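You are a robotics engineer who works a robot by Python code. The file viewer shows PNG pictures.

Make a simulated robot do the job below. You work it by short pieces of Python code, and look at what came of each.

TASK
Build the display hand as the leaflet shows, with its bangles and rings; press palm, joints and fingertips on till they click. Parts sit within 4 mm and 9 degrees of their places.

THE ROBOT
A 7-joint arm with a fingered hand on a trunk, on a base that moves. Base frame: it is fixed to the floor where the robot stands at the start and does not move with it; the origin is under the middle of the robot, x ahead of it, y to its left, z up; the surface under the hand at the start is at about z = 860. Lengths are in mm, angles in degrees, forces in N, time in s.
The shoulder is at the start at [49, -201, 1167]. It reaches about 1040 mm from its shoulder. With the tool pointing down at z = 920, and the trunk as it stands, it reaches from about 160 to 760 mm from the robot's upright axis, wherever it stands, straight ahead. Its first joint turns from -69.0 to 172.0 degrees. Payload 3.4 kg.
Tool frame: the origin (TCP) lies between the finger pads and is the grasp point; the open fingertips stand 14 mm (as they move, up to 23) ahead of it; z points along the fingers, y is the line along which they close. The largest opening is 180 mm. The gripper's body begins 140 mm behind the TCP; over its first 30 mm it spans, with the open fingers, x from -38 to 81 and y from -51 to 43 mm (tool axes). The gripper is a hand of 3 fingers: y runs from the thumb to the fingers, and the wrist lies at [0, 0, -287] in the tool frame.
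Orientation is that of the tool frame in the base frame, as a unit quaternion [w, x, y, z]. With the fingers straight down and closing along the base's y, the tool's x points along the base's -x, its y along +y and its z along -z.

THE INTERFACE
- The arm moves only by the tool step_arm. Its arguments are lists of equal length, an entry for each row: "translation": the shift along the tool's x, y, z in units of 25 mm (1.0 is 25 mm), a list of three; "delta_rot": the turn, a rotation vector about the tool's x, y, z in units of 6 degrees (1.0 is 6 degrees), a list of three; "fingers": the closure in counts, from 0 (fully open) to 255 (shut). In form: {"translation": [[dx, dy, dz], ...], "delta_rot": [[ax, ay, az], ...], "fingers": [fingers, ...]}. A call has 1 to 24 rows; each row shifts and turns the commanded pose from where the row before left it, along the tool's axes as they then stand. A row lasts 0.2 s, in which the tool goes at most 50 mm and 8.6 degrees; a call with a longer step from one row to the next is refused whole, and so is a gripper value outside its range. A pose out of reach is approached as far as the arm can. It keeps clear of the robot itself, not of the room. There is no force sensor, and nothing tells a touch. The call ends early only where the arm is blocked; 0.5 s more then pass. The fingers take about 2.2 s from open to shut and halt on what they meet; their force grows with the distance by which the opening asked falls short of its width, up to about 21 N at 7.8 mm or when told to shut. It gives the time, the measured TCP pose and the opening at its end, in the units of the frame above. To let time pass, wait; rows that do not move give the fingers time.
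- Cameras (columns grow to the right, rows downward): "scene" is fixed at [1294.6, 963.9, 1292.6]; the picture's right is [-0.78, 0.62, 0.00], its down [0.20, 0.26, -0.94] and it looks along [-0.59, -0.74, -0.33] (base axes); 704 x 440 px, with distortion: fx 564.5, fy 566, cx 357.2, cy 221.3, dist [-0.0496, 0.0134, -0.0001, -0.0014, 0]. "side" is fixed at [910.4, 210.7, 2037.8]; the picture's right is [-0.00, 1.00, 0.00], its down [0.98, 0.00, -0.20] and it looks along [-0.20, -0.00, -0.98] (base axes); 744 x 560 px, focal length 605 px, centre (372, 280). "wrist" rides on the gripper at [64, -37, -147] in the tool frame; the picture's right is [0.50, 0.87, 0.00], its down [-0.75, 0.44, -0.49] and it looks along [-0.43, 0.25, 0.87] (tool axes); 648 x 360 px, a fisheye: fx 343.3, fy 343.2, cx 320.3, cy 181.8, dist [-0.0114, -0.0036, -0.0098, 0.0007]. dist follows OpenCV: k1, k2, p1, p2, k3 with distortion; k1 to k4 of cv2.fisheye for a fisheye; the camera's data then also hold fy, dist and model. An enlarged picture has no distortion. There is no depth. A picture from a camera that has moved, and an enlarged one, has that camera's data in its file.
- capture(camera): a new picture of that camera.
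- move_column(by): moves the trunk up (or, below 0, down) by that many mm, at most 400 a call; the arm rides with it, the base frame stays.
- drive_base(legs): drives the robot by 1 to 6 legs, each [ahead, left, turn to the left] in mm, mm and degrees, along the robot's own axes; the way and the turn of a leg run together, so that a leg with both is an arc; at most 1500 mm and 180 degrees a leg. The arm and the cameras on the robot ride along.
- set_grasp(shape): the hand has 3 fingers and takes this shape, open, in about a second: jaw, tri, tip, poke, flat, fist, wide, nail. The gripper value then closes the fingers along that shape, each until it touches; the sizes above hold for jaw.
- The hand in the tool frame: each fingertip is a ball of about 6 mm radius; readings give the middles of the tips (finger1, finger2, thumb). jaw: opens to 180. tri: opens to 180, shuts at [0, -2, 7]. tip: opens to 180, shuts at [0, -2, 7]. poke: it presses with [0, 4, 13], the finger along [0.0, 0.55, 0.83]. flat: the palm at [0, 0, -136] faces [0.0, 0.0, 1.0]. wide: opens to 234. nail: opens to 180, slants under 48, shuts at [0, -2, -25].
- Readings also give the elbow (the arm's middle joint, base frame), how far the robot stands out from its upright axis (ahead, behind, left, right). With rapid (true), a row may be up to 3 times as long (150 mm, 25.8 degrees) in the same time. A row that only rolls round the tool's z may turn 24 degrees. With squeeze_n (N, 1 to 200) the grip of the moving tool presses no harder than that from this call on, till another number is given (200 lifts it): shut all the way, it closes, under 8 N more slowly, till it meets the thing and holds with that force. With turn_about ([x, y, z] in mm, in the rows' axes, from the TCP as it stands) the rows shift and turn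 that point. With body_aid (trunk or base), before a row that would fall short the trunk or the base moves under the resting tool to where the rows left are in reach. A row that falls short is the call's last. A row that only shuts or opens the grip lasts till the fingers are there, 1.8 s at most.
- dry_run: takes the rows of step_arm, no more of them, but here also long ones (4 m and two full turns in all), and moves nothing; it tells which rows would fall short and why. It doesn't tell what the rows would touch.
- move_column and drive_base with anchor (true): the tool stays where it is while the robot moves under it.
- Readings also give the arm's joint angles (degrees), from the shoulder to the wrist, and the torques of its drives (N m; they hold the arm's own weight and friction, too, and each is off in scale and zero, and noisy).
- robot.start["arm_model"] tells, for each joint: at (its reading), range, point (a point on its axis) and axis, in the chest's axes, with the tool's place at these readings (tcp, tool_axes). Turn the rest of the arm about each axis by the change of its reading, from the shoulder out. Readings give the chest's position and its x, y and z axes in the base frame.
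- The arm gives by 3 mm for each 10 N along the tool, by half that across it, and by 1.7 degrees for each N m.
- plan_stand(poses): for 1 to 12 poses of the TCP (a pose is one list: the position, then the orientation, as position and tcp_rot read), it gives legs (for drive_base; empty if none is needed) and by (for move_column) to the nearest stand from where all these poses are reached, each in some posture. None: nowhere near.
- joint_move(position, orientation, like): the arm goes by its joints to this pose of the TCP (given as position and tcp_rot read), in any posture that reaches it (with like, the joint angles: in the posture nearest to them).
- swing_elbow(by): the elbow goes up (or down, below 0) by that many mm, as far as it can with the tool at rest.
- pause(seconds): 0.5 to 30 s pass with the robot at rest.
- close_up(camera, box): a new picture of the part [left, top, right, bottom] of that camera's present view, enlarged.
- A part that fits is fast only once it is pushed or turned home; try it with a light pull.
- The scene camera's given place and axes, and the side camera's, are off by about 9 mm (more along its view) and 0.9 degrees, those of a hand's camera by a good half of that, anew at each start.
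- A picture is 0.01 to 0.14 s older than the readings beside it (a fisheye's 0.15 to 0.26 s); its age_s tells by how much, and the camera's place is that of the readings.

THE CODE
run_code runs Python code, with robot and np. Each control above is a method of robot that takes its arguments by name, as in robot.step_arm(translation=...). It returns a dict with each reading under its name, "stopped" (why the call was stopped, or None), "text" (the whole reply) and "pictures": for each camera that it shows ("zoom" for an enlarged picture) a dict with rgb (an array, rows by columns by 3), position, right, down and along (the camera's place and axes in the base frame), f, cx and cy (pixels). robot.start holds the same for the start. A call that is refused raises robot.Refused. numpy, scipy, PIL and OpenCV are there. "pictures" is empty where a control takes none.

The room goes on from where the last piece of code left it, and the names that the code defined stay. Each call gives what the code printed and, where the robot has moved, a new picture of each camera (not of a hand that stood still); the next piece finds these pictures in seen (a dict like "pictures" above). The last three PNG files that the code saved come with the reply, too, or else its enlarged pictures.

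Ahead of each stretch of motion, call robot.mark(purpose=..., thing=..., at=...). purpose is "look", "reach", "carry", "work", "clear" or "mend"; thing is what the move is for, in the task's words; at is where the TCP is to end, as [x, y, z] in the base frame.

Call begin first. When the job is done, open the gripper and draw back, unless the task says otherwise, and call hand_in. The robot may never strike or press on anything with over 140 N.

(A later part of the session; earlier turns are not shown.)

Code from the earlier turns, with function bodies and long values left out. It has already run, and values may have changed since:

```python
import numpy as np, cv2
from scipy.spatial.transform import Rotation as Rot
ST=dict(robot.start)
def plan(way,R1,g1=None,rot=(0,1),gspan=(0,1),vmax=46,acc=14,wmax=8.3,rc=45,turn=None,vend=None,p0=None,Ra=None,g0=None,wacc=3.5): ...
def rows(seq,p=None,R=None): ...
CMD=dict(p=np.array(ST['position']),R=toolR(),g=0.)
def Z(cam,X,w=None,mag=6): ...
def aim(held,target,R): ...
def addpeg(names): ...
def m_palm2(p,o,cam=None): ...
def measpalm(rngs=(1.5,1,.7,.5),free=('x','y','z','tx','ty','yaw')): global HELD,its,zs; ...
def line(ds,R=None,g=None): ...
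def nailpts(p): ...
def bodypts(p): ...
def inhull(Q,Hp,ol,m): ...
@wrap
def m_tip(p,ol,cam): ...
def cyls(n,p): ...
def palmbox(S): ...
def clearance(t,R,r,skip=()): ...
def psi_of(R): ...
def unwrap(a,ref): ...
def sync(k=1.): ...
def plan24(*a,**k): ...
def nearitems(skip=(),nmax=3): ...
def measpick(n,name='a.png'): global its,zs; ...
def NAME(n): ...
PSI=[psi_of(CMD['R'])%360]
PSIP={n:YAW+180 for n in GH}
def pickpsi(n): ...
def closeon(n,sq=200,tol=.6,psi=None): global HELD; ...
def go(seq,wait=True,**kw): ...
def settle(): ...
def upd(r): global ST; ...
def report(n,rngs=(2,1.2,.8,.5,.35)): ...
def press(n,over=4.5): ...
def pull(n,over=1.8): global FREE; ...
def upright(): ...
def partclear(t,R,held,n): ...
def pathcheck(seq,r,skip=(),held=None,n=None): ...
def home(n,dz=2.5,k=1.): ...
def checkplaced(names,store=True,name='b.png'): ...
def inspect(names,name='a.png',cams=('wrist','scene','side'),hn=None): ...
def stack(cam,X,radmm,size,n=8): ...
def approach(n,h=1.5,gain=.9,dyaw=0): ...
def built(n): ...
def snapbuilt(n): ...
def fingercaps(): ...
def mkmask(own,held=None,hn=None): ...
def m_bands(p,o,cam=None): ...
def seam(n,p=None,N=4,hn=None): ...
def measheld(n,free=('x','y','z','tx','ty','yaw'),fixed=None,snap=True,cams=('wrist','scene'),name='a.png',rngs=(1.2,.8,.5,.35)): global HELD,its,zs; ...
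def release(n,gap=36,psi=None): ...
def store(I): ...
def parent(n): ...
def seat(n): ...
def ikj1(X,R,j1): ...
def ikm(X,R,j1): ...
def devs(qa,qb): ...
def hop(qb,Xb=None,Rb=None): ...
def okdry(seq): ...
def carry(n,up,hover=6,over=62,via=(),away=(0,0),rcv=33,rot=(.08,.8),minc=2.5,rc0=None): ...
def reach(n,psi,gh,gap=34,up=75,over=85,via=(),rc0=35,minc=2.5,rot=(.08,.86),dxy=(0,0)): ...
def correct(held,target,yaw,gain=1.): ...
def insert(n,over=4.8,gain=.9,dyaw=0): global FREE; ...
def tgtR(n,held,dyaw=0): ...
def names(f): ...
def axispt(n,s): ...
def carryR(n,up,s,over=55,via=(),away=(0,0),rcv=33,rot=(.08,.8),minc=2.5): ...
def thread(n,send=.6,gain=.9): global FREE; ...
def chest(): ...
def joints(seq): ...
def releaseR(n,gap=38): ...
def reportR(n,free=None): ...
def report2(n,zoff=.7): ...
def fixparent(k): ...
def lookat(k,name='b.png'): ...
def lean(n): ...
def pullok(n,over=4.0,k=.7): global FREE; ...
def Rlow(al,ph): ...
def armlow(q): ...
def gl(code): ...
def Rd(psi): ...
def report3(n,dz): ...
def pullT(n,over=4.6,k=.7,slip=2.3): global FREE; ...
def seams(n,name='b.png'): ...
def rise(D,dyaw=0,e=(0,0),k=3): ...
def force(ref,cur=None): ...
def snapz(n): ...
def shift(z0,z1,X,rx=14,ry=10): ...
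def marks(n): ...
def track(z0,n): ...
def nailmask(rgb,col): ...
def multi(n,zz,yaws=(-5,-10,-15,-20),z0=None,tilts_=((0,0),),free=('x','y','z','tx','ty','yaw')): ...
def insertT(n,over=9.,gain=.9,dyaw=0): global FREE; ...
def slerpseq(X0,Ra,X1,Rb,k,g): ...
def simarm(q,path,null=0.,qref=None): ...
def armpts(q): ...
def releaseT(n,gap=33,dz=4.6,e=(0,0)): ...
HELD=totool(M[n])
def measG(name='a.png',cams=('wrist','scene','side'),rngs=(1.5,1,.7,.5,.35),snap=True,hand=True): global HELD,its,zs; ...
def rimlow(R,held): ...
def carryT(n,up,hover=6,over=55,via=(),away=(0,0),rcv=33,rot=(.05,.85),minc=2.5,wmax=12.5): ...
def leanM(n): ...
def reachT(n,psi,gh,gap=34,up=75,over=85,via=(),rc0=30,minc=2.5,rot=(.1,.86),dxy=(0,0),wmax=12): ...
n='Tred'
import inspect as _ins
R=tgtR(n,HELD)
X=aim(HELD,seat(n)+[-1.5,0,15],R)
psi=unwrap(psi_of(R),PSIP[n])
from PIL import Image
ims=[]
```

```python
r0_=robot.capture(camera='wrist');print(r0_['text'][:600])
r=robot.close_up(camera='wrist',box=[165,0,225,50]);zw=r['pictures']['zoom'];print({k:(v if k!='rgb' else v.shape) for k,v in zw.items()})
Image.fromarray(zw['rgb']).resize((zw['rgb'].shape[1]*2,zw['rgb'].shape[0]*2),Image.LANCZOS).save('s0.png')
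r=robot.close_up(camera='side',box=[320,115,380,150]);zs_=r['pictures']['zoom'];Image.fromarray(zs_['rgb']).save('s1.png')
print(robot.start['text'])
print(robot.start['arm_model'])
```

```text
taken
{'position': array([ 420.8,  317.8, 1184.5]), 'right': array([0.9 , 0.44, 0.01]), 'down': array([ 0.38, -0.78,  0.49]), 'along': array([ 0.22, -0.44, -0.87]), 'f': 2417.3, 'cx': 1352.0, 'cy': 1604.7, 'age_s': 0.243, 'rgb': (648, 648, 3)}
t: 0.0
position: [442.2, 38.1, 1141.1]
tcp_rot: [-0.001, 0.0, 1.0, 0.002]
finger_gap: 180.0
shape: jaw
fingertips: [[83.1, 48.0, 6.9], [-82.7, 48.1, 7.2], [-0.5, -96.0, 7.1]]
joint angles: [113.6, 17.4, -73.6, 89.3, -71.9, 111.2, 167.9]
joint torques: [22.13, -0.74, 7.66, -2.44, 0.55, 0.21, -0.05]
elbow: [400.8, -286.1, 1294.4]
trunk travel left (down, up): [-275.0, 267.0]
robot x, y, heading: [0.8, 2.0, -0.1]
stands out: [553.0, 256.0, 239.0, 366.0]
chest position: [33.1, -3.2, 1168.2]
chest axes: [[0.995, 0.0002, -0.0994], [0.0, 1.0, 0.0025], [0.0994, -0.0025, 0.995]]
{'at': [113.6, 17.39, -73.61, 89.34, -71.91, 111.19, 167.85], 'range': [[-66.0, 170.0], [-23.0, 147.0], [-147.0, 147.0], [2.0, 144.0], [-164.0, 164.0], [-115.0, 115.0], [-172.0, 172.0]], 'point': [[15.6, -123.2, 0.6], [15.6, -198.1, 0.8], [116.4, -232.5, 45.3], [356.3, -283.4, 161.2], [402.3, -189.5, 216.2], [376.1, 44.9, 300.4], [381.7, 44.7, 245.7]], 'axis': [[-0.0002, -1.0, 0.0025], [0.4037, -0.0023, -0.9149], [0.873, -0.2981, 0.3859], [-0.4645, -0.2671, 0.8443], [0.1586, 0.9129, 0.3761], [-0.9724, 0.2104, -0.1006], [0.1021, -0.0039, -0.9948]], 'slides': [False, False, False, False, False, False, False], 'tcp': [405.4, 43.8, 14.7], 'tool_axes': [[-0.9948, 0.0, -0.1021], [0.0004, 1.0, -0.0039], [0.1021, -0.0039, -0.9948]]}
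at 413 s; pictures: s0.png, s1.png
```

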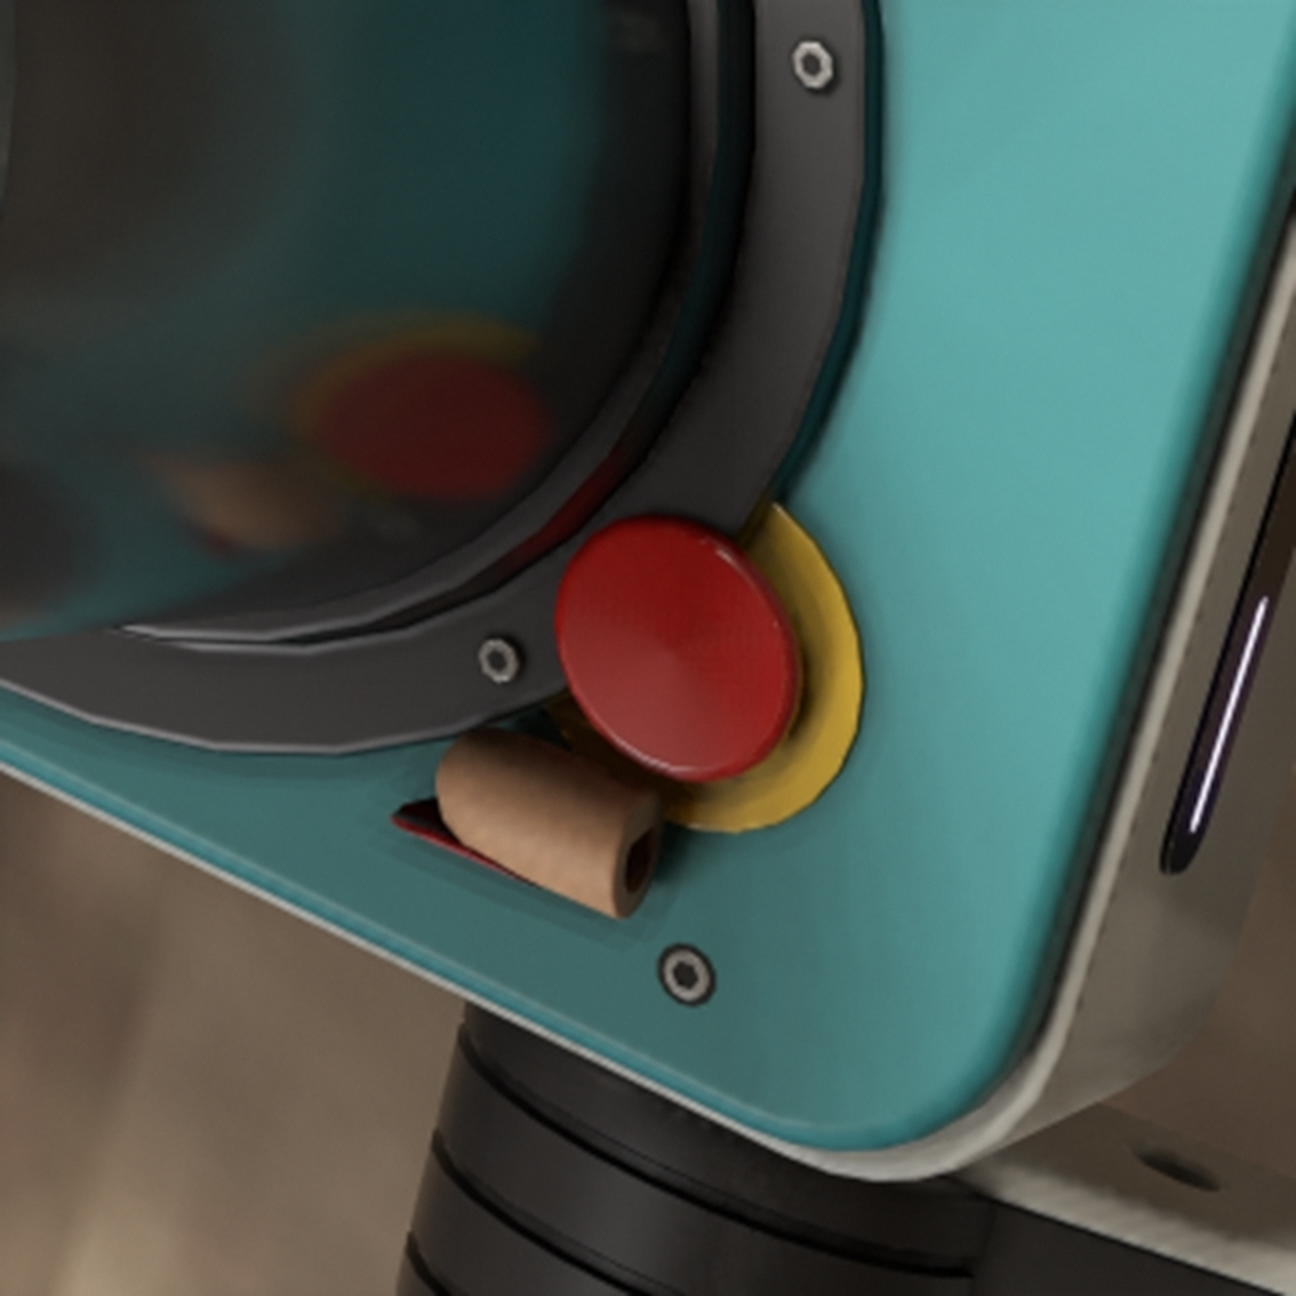

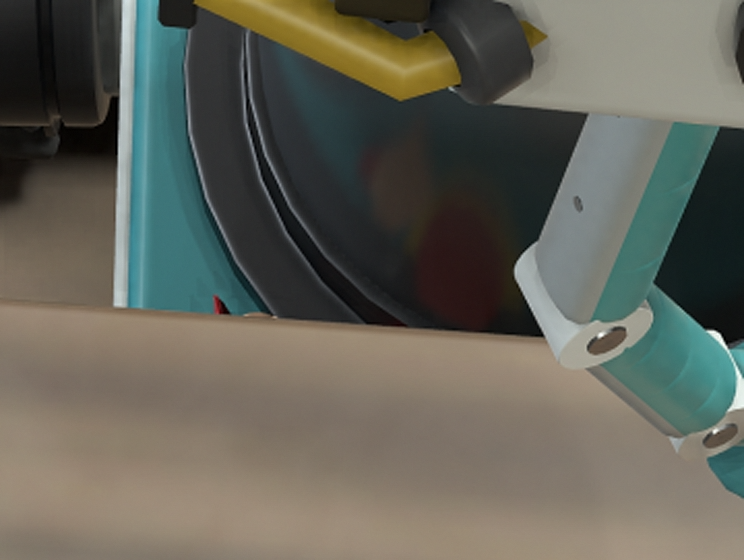

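```python
def ray0(pic,u,v):
    d=np.array(pic['along'])+np.array(pic['right'])*(u-pic['cx'])/pic['f']+np.array(pic['down'])*(v-pic['cy'])/pic['f'];return np.array(pic['position'],float),d/np.linalg.norm(d)
def tri0(rs):
    A=sum(np.eye(3)-np.outer(d,d) for o,d in rs);b=sum((np.eye(3)-np.outer(d,d))@o for o,d in rs);X=np.linalg.solve(A,b)
    return X,[np.linalg.norm(np.cross(X-o,d)) for o,d in rs]
print({k:(v if k!='rgb' else v.shape) for k,v in zs_.items()})
print(tri0([ray0(zw,393/2,820/2),ray0(zs_,217,297)]))
for zz in (150,200,250,300,350):
    out=[]
    for u,v in [(393,820),(640,860),(440,775),(680,645),(490,735),(460,850),(880,1150)]:
        o,d=ray0(zw,u/2,v/2);out.append(np.round(o+d*(zz-o[2])/d[2],0)[:2].tolist())
    print(zz,out)
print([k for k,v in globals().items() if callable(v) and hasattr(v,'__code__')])
```

```text
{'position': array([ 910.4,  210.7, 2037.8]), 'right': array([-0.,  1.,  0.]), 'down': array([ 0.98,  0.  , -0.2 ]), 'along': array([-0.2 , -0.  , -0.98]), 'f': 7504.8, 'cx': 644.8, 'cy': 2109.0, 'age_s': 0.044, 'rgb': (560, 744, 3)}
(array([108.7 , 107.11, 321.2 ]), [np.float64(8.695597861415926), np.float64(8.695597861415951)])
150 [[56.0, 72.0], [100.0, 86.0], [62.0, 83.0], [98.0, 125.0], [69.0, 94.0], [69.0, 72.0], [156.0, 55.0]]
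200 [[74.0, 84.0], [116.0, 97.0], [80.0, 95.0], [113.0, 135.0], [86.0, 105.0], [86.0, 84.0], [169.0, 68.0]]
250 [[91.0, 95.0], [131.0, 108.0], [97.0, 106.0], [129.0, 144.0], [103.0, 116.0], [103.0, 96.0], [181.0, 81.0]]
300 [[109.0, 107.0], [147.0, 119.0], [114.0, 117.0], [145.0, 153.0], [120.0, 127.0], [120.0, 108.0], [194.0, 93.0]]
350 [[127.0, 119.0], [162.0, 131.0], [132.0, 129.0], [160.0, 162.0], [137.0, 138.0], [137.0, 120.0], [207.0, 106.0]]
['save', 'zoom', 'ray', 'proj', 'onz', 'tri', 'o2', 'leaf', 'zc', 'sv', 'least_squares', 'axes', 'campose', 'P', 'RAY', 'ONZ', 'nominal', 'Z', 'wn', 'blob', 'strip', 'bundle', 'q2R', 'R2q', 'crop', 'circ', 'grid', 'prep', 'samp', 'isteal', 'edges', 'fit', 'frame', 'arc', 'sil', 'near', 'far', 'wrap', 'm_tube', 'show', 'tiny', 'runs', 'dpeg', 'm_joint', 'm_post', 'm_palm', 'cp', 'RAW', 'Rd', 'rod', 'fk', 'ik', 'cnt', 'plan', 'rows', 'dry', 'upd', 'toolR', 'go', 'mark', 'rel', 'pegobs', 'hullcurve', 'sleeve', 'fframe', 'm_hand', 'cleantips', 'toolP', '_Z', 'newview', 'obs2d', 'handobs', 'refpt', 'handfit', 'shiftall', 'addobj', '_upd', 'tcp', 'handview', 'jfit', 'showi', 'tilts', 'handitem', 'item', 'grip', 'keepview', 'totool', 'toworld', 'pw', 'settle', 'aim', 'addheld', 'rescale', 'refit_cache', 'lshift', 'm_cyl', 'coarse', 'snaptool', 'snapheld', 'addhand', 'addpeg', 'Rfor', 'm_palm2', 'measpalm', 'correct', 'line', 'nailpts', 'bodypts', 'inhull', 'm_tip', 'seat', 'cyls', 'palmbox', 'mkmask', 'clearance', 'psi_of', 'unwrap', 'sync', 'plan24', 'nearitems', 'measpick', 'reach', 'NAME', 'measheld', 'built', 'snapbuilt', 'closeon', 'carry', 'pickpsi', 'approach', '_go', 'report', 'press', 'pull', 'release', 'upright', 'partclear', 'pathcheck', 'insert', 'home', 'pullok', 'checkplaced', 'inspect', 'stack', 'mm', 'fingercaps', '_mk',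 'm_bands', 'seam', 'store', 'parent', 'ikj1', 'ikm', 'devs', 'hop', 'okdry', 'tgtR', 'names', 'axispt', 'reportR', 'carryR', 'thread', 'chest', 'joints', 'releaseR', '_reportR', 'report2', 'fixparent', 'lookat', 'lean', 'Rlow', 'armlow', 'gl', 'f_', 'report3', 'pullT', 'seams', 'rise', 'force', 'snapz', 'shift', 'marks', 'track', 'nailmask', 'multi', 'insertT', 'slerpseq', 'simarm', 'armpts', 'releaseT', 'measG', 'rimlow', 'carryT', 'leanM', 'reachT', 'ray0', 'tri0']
at 413 s; pictures: none, as the robot has not moved
```

```python
def Rtool(z,y):
    z=np.array(z,float);z/=np.linalg.norm(z);y=np.array(y,float);y=y-z*(y@z);y/=np.linalg.norm(y);return np.stack([np.cross(y,z),y,z],1)
def qof(R):
    q=Rot.from_matrix(R).as_quat();return [float(q[3]),float(q[0]),float(q[1]),float(q[2])]
Xt=np.array([130,113,315.])
for el in (20,45,60):
    z=[0,np.cos(np.radians(el)),-np.sin(np.radians(el))];R=Rtool(z,[1,0,0])
    for back in (0,100):
        X=Xt-R[:,2]*back
        try:
            r=robot.plan_stand(poses=[X.tolist()+qof(R)]);print(el,back,r['text'])
        except robot.Refused as ex: print(el,back,'refused',ex)
```

```text
20 0 legs: [[-150.0, 75.0, 0.0]]
by: -200.0
20 100 legs: [[-150.0, 0.0, 0.0]]
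by: -200.0
45 0 legs: [[0.0, 150.0, 0.0]]
by: -100.0
45 100 legs: []
by: 0.0
60 0 legs: [[0.0, 150.0, 0.0]]
by: -100.0
60 100 legs: []
by: 0.0
at 413 s; pictures: scene, wrist, side
```

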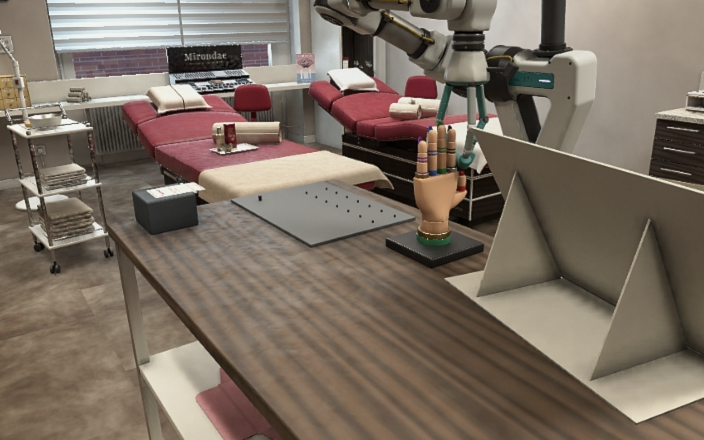

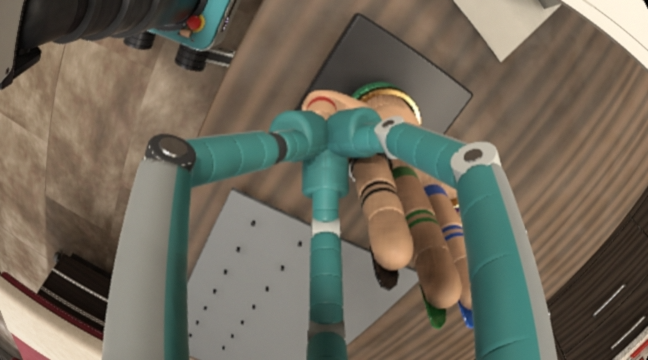

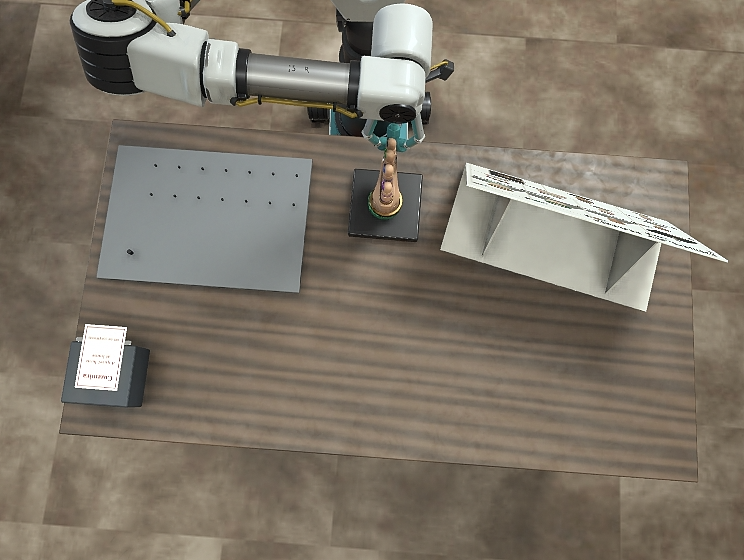

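```python
import time
def okp(X,R):
    r=robot.plan_stand(poses=[list(map(float,X))+qof(R)]);return (r.get('legs')==[]),r.get('by')
def Rapp(el,az,roll):
    # tool z points along azimuth az (deg, base), el below the horizontal; roll 0: tool y horizontal, tool x up
    z=np.array([np.cos(np.radians(el))*np.cos(np.radians(az)),np.cos(np.radians(el))*np.sin(np.radians(az)),-np.sin(np.radians(el))])
    y=np.array([np.sin(np.radians(az)),-np.cos(np.radians(az)),0.]);R=Rtool(z,y)
    return R@Rot.from_euler('z',roll,degrees=True).as_matrix()
print(Rapp(45,90,0))
t0=time.time()
def minback(R,X=Xt,hi=128):
    lo=-16
    if not okp(X-R[:,2]*hi,R)[0]: return None
    while hi-lo>5:
        m=(lo+hi)/2
        if okp(X-R[:,2]*m,R)[0]: hi=m
        else: lo=m
    return hi
for el in (45,65):
    print(el,[(roll,minback(Rapp(el,100,roll))) for roll in (0,90,180,270)],time.time()-t0)
```

```text
[[ 0.    1.    0.  ]
 [ 0.71 -0.    0.71]
 [ 0.71  0.   -0.71]]
45 [(0, 65.0), (90, 60.5), (180, 65.0), (270, 60.5)] 11.734356880187988
65 [(0, 101.0), (90, 101.0), (180, 101.0), (270, 101.0)] 23.80240225791931
at 413 s; pictures: scene, wrist, side
```

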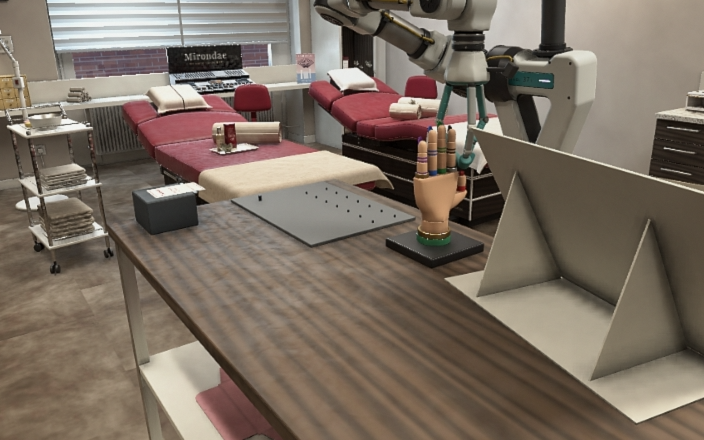

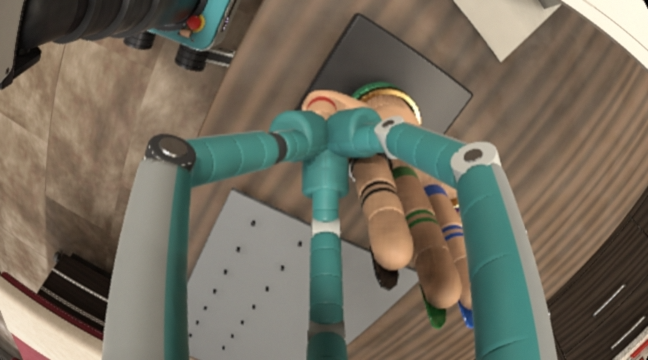

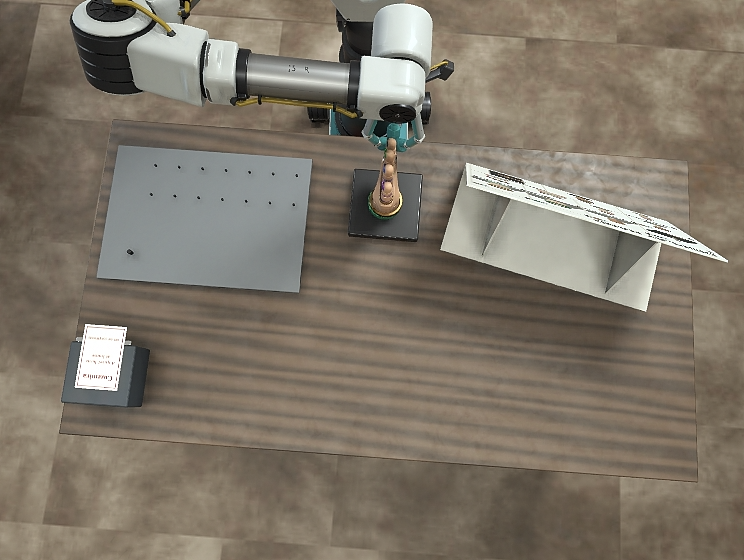

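```python
def dr(poses,g=None):
    g=CMD['g'] if g is None else g
    seq=[(np.array(p,float),R,g) for p,R in poses]
    try: return robot.dry_run(**rows(seq))['text']
    except robot.Refused as ex: return 'refused '+str(ex)
Ra=Rapp(45,100,0)
print(psi_of(CMD['R']),CMD['R'])
for roll in (0,90,180,270):
    Ra=Rapp(45,100,roll);Rv=Rapp(90,100,roll)
    ps=[([400,250,1075],CMD['R']),([380,0,1100],CMD['R']),([300,-250,950],Rv),([220,-250,600],Rv),(Xt-Ra[:,2]*150,Ra)]+[(Xt-Ra[:,2]*b,Ra) for b in (80,70,60,50,40,30,20,10,0)]
    print(roll,psi_of(Rv),dr(ps),'\n')
```

```text
266.0802092314682 [[ 0.07  1.    0.01]
 [ 1.   -0.07 -0.  ]
 [-0.    0.01 -1.  ]]
0 -80.0 would fall short: row 3, 4, 5, 6, 7, 8, 9, 10, 11, 12, 13, 14 (row 3: joint 6, 7 at its end (1 is at the shoulder); short by 25.0 mm and 1.0 degrees; no clear posture reaches the last pose from here; it does with the base 141.0 mm ahead and 141.0 to the left; with body_aid the robot looks for a place from which the rows are in reach)
fingertips at the last pose, as now bent (base frame): [[132.0, 122.0, 313.0], [134.0, 115.0, 307.0], [126.0, 118.0, 311.0]] 

90 190.0 would fall short: row 9, 10, 11, 12, 13, 14 (row 9: the arm would meet the robot's body; short by 11.0 mm and 0.0 degrees; no clear posture reaches the last pose from here; it does with the base 141.0 mm ahead and 141.0 to the left; with body_aid the robot looks for a place from which the rows are in reach)
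fingertips at the last pose, as now bent (base frame): [[134.0, 118.0, 308.0], [126.0, 115.0, 309.0], [130.0, 121.0, 314.0]] 

180 100.0 would fall short: row 9, 10, 11, 12, 13, 14 (row 9: the arm would meet the robot's body; short by 11.0 mm and 0.0 degrees; no clear posture reaches the last pose from here; it does with the base 141.0 mm ahead and 141.0 to the left; with body_aid the robot looks for a place from which the rows are in reach)
fingertips at the last pose, as now bent (base frame): [[128.0, 116.0, 307.0], [127.0, 121.0, 314.0], [134.0, 119.0, 311.0]] 

270 10.000000000000014 would fall short: row 3, 4, 5, 6, 7, 8, 9, 10, 11, 12, 13, 14 (row 3: joint 7 at its end (1 is at the shoulder); short by 169.0 mm and 58.0 degrees; no clear posture reaches the last pose from here; it does with the base 141.0 mm ahead and 141.0 to the left; with body_aid the robot looks for a place from which the rows are in reach)
fingertips at the last pose, as now bent (base frame): [[126.0, 120.0, 312.0], [135.0, 121.0, 313.0], [131.0, 115.0, 308.0]]
at 413 s; pictures: scene, wrist, side
```

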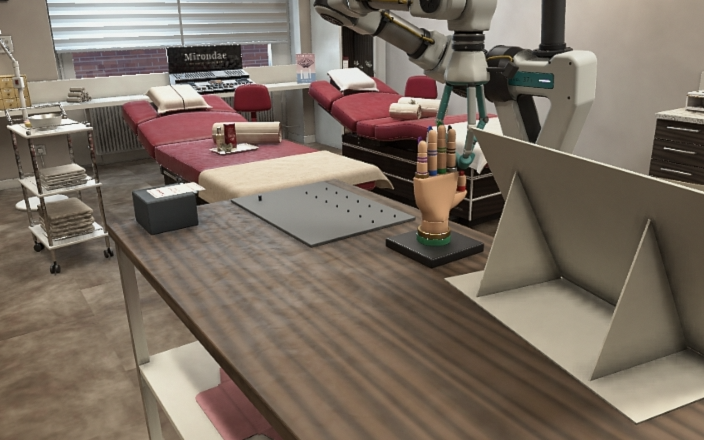

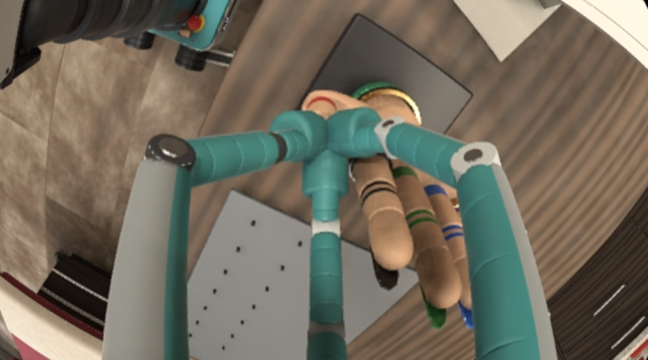

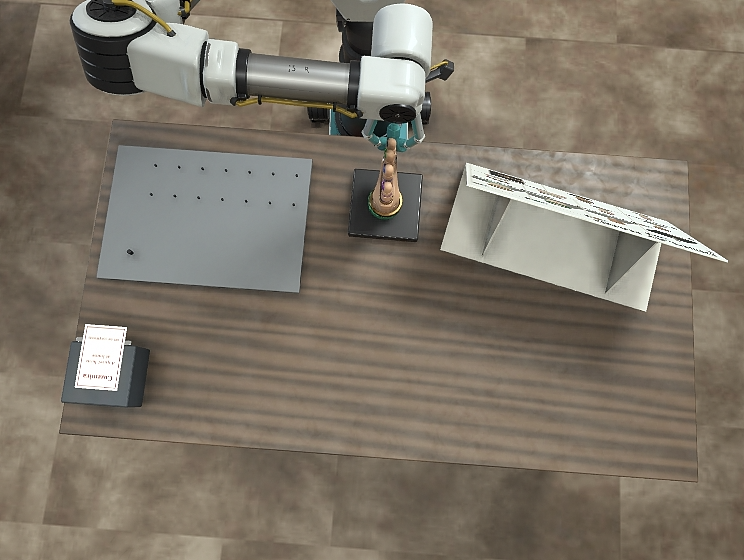

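```python
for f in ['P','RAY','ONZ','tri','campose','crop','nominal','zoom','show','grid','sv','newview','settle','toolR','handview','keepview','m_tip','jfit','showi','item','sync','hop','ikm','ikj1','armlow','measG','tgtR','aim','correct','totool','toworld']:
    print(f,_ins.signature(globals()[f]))
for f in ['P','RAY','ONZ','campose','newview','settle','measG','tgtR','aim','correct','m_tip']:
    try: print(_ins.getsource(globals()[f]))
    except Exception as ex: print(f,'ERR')
C_=np.array([88.9,208.2])
def minrad(R,ang,z,lo=90,hi=330):
    u=np.array([np.cos(np.radians(ang)),np.sin(np.radians(ang))])
    if not okp([*(C_+u*hi),z],R)[0]: return None
    while hi-lo>3:
        m=(lo+hi)/2
        if okp([*(C_+u*m),z],R)[0]: hi=m
        else: lo=m
    return round(hi)
t0=time.time()
for z in (300,320,340,360,400):
    print(z,[(ang,minrad(Rapp(45,ang+180,90),ang,z)) for ang in (-90,-66,-45)],round(time.time()-t0))
```

```text
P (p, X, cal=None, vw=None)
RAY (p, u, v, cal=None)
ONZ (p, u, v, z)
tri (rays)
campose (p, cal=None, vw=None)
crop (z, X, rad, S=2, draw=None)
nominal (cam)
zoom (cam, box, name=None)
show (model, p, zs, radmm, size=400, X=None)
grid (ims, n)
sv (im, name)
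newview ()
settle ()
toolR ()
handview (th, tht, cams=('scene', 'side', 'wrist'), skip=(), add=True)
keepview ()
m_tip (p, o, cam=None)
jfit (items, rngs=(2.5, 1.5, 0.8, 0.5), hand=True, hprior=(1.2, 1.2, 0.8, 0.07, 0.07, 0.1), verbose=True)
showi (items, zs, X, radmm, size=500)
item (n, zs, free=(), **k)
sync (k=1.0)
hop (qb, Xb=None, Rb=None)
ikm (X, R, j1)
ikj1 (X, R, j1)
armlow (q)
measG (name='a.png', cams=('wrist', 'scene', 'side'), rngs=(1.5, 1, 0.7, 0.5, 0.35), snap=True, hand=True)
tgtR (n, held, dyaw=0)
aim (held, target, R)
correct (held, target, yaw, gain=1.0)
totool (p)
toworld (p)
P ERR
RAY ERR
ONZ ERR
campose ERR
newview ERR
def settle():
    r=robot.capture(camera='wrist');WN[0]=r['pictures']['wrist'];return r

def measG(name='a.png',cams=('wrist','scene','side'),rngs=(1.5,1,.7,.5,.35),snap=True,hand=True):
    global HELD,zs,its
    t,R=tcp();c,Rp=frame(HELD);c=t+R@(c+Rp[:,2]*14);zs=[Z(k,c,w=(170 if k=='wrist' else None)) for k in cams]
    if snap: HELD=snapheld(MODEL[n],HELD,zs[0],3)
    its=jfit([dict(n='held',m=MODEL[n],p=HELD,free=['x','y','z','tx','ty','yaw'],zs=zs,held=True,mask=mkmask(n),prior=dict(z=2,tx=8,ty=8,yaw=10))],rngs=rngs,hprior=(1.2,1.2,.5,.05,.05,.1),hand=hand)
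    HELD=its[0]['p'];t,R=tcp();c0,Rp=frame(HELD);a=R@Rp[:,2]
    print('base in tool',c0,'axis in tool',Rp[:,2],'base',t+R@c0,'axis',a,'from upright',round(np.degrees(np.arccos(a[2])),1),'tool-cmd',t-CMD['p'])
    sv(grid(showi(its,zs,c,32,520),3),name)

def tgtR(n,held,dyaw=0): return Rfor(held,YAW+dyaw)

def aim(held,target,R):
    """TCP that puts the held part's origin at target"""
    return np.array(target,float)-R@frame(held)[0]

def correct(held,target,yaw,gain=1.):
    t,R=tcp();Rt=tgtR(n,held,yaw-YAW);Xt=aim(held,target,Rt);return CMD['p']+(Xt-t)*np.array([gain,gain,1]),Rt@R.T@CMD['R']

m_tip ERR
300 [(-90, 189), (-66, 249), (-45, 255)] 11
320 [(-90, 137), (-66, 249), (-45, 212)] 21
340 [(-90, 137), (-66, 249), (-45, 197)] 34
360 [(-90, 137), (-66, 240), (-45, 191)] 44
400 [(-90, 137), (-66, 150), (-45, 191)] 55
at 413 s; pictures: scene, wrist, side
```

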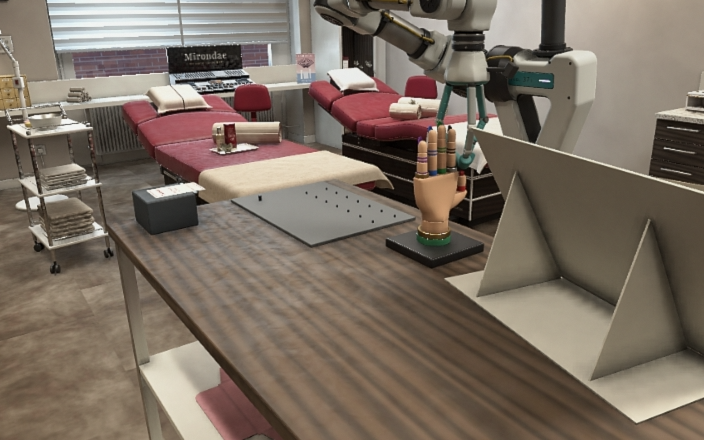

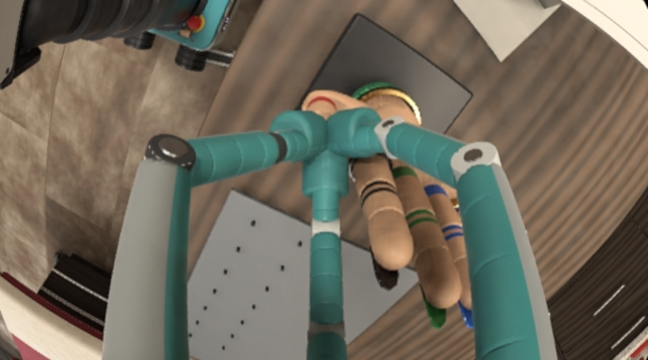

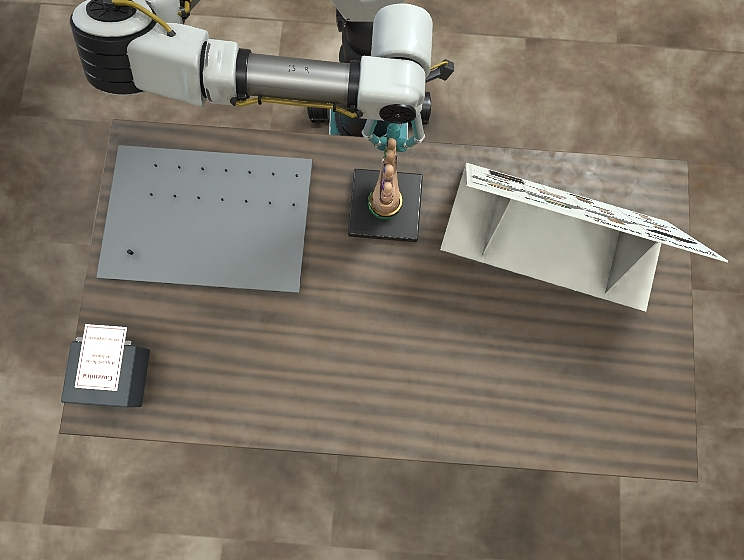

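```python
zA=Z('wrist',np.array([120,200,290.]),w=150);print({k:(v if not hasattr(v,'shape') or v.ndim<2 else v.shape) for k,v in zA.items()})
Image.fromarray(zA['rgb']).resize((1296,1296),Image.LANCZOS).save('s0.png')
for el in (15,30,60,80,90):
    print(el,[(roll,minrad(Rapp(el,90,roll),-90,480)) for roll in (90,180)])
Ra=Rapp(45,100,90);Rv=Rapp(90,100,90)
ps=[([400,250,1075],CMD['R']),([380,0,1100],CMD['R']),([300,-250,950],Rv),([220,-250,600],Rv),(Xt-Ra[:,2]*150,Ra)]+[(Xt-Ra[:,2]*b,Ra) for b in (80,70,60,50,40,30,20,10,0)]
print(dr(ps,0.))
```

```text
{'position': array([ 420.8,  317.8, 1184.5]), 'right': array([0.9 , 0.44, 0.01]), 'down': array([ 0.38, -0.78,  0.49]), 'along': array([ 0.22, -0.44, -0.87]), 'f': 1067.2, 'cx': 802.8, 'cy': 740.1, 'age_s': 0.243, 'rgb': (648, 648, 3), 'cam': 'wrist', 'Rn': (3, 3), 'view': 152}
15 [(90, 103), (180, 103)]
30 [(90, 103), (180, 103)]
60 [(90, 109), (180, 107)]
80 [(90, 137), (180, 122)]
90 [(90, 150), (180, 135)]
would fall short: row 9, 10, 11, 12, 13, 14 (row 9: the arm would meet the robot's body; short by 11.0 mm and 0.0 degrees; no clear posture reaches the last pose from here; it does with the base 141.0 mm ahead and 141.0 to the left; with body_aid the robot looks for a place from which the rows are in reach)
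fingertips at the last pose, as now bent (base frame): [[134.0, 118.0, 308.0], [126.0, 115.0, 309.0], [130.0, 121.0, 314.0]]
at 413 s; pictures: scene, wrist, side, s0.png
```

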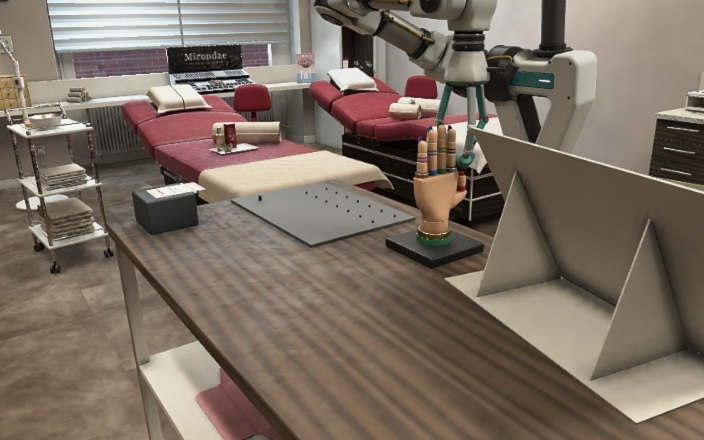

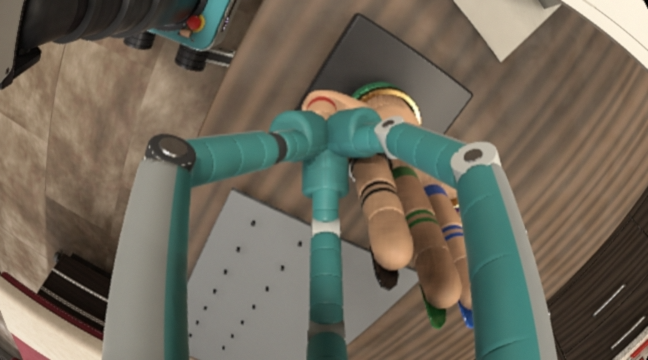

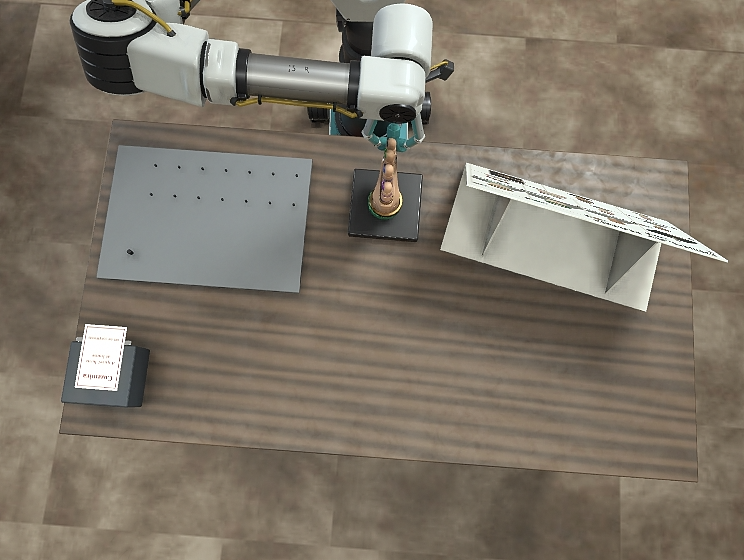

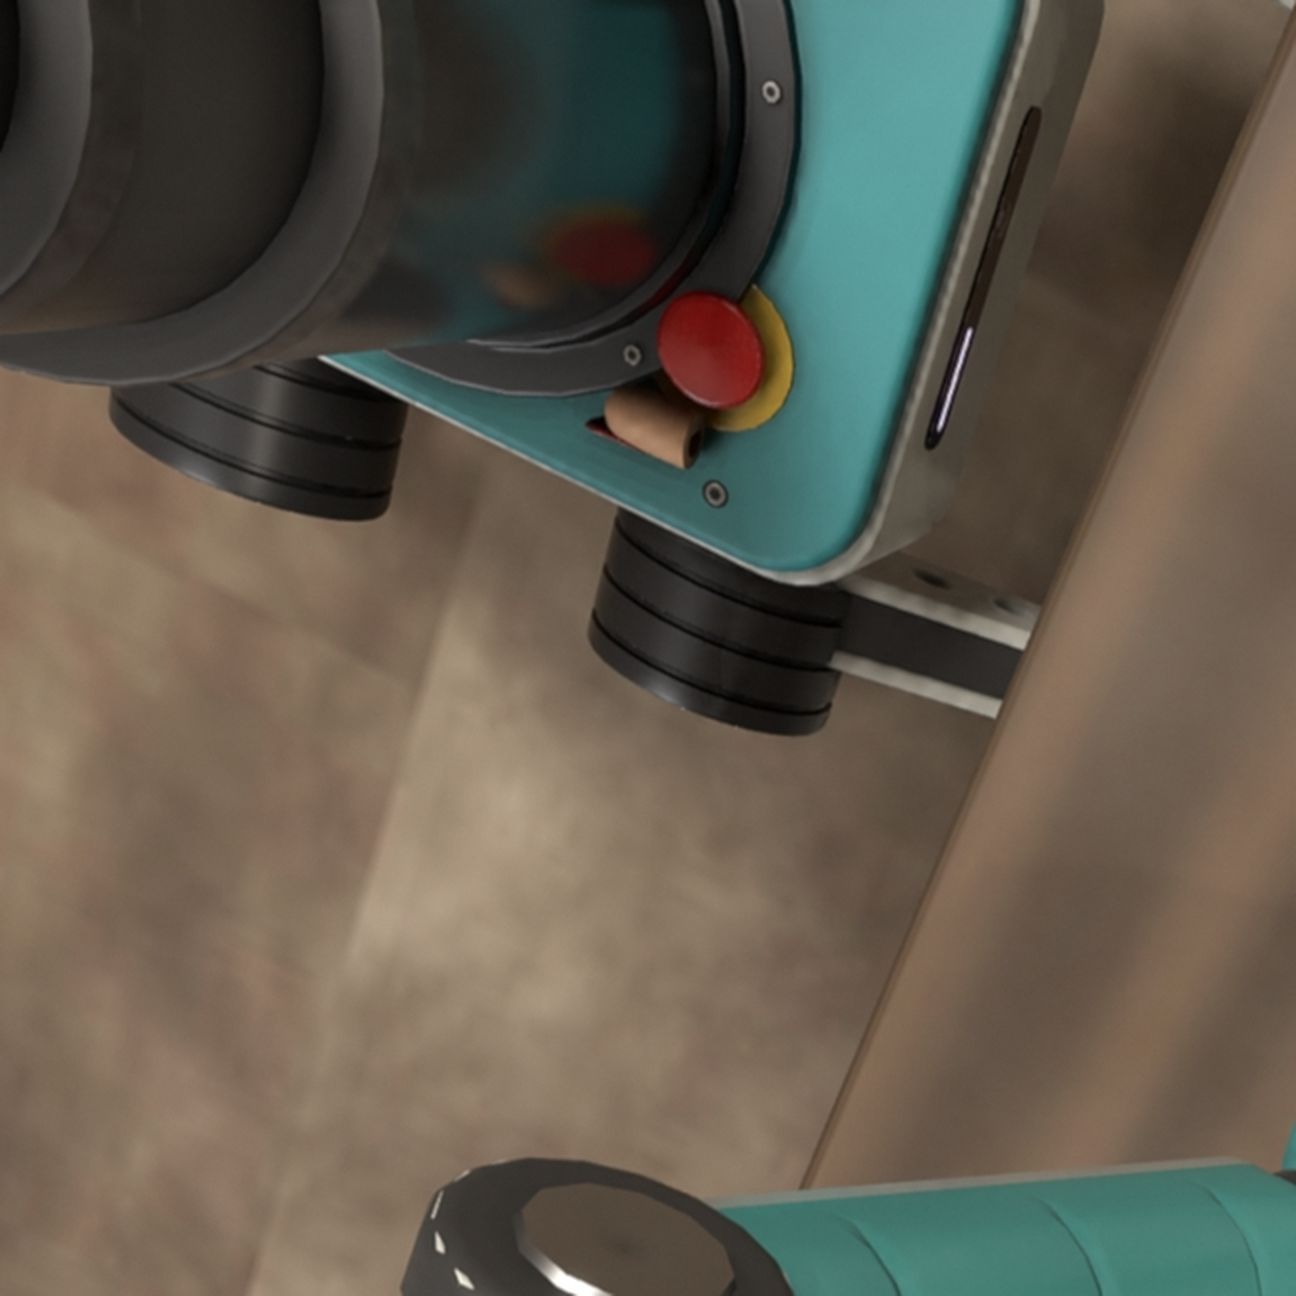

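```python
zW=Z('wrist',np.array([130,115,310.]),w=54);zS=Z('side',np.array([110,110,320.]),w=60)
Image.fromarray(zW['rgb']).resize((1296,1296),Image.LANCZOS).save('s0.png');Image.fromarray(zS['rgb']).resize((1488,1120),Image.LANCZOS).save('s1.png')
zB=Z('wrist',np.array([60,230,290.]),w=200);Image.fromarray(zB['rgb']).resize((1296,1296),Image.LANCZOS).save('s2.png')
for z in (400,410,420,430,440,460):
    print(z,minrad(Rapp(45,90,90),-90,z),minrad(Rapp(15,90,90),-90,z))
```

```text
400 137 None
410 135 None
420 101 None
430 101 None
440 101 None
460 103 103
at 413 s; pictures: scene, wrist, side, s0.png, s1.png, s2.png
```

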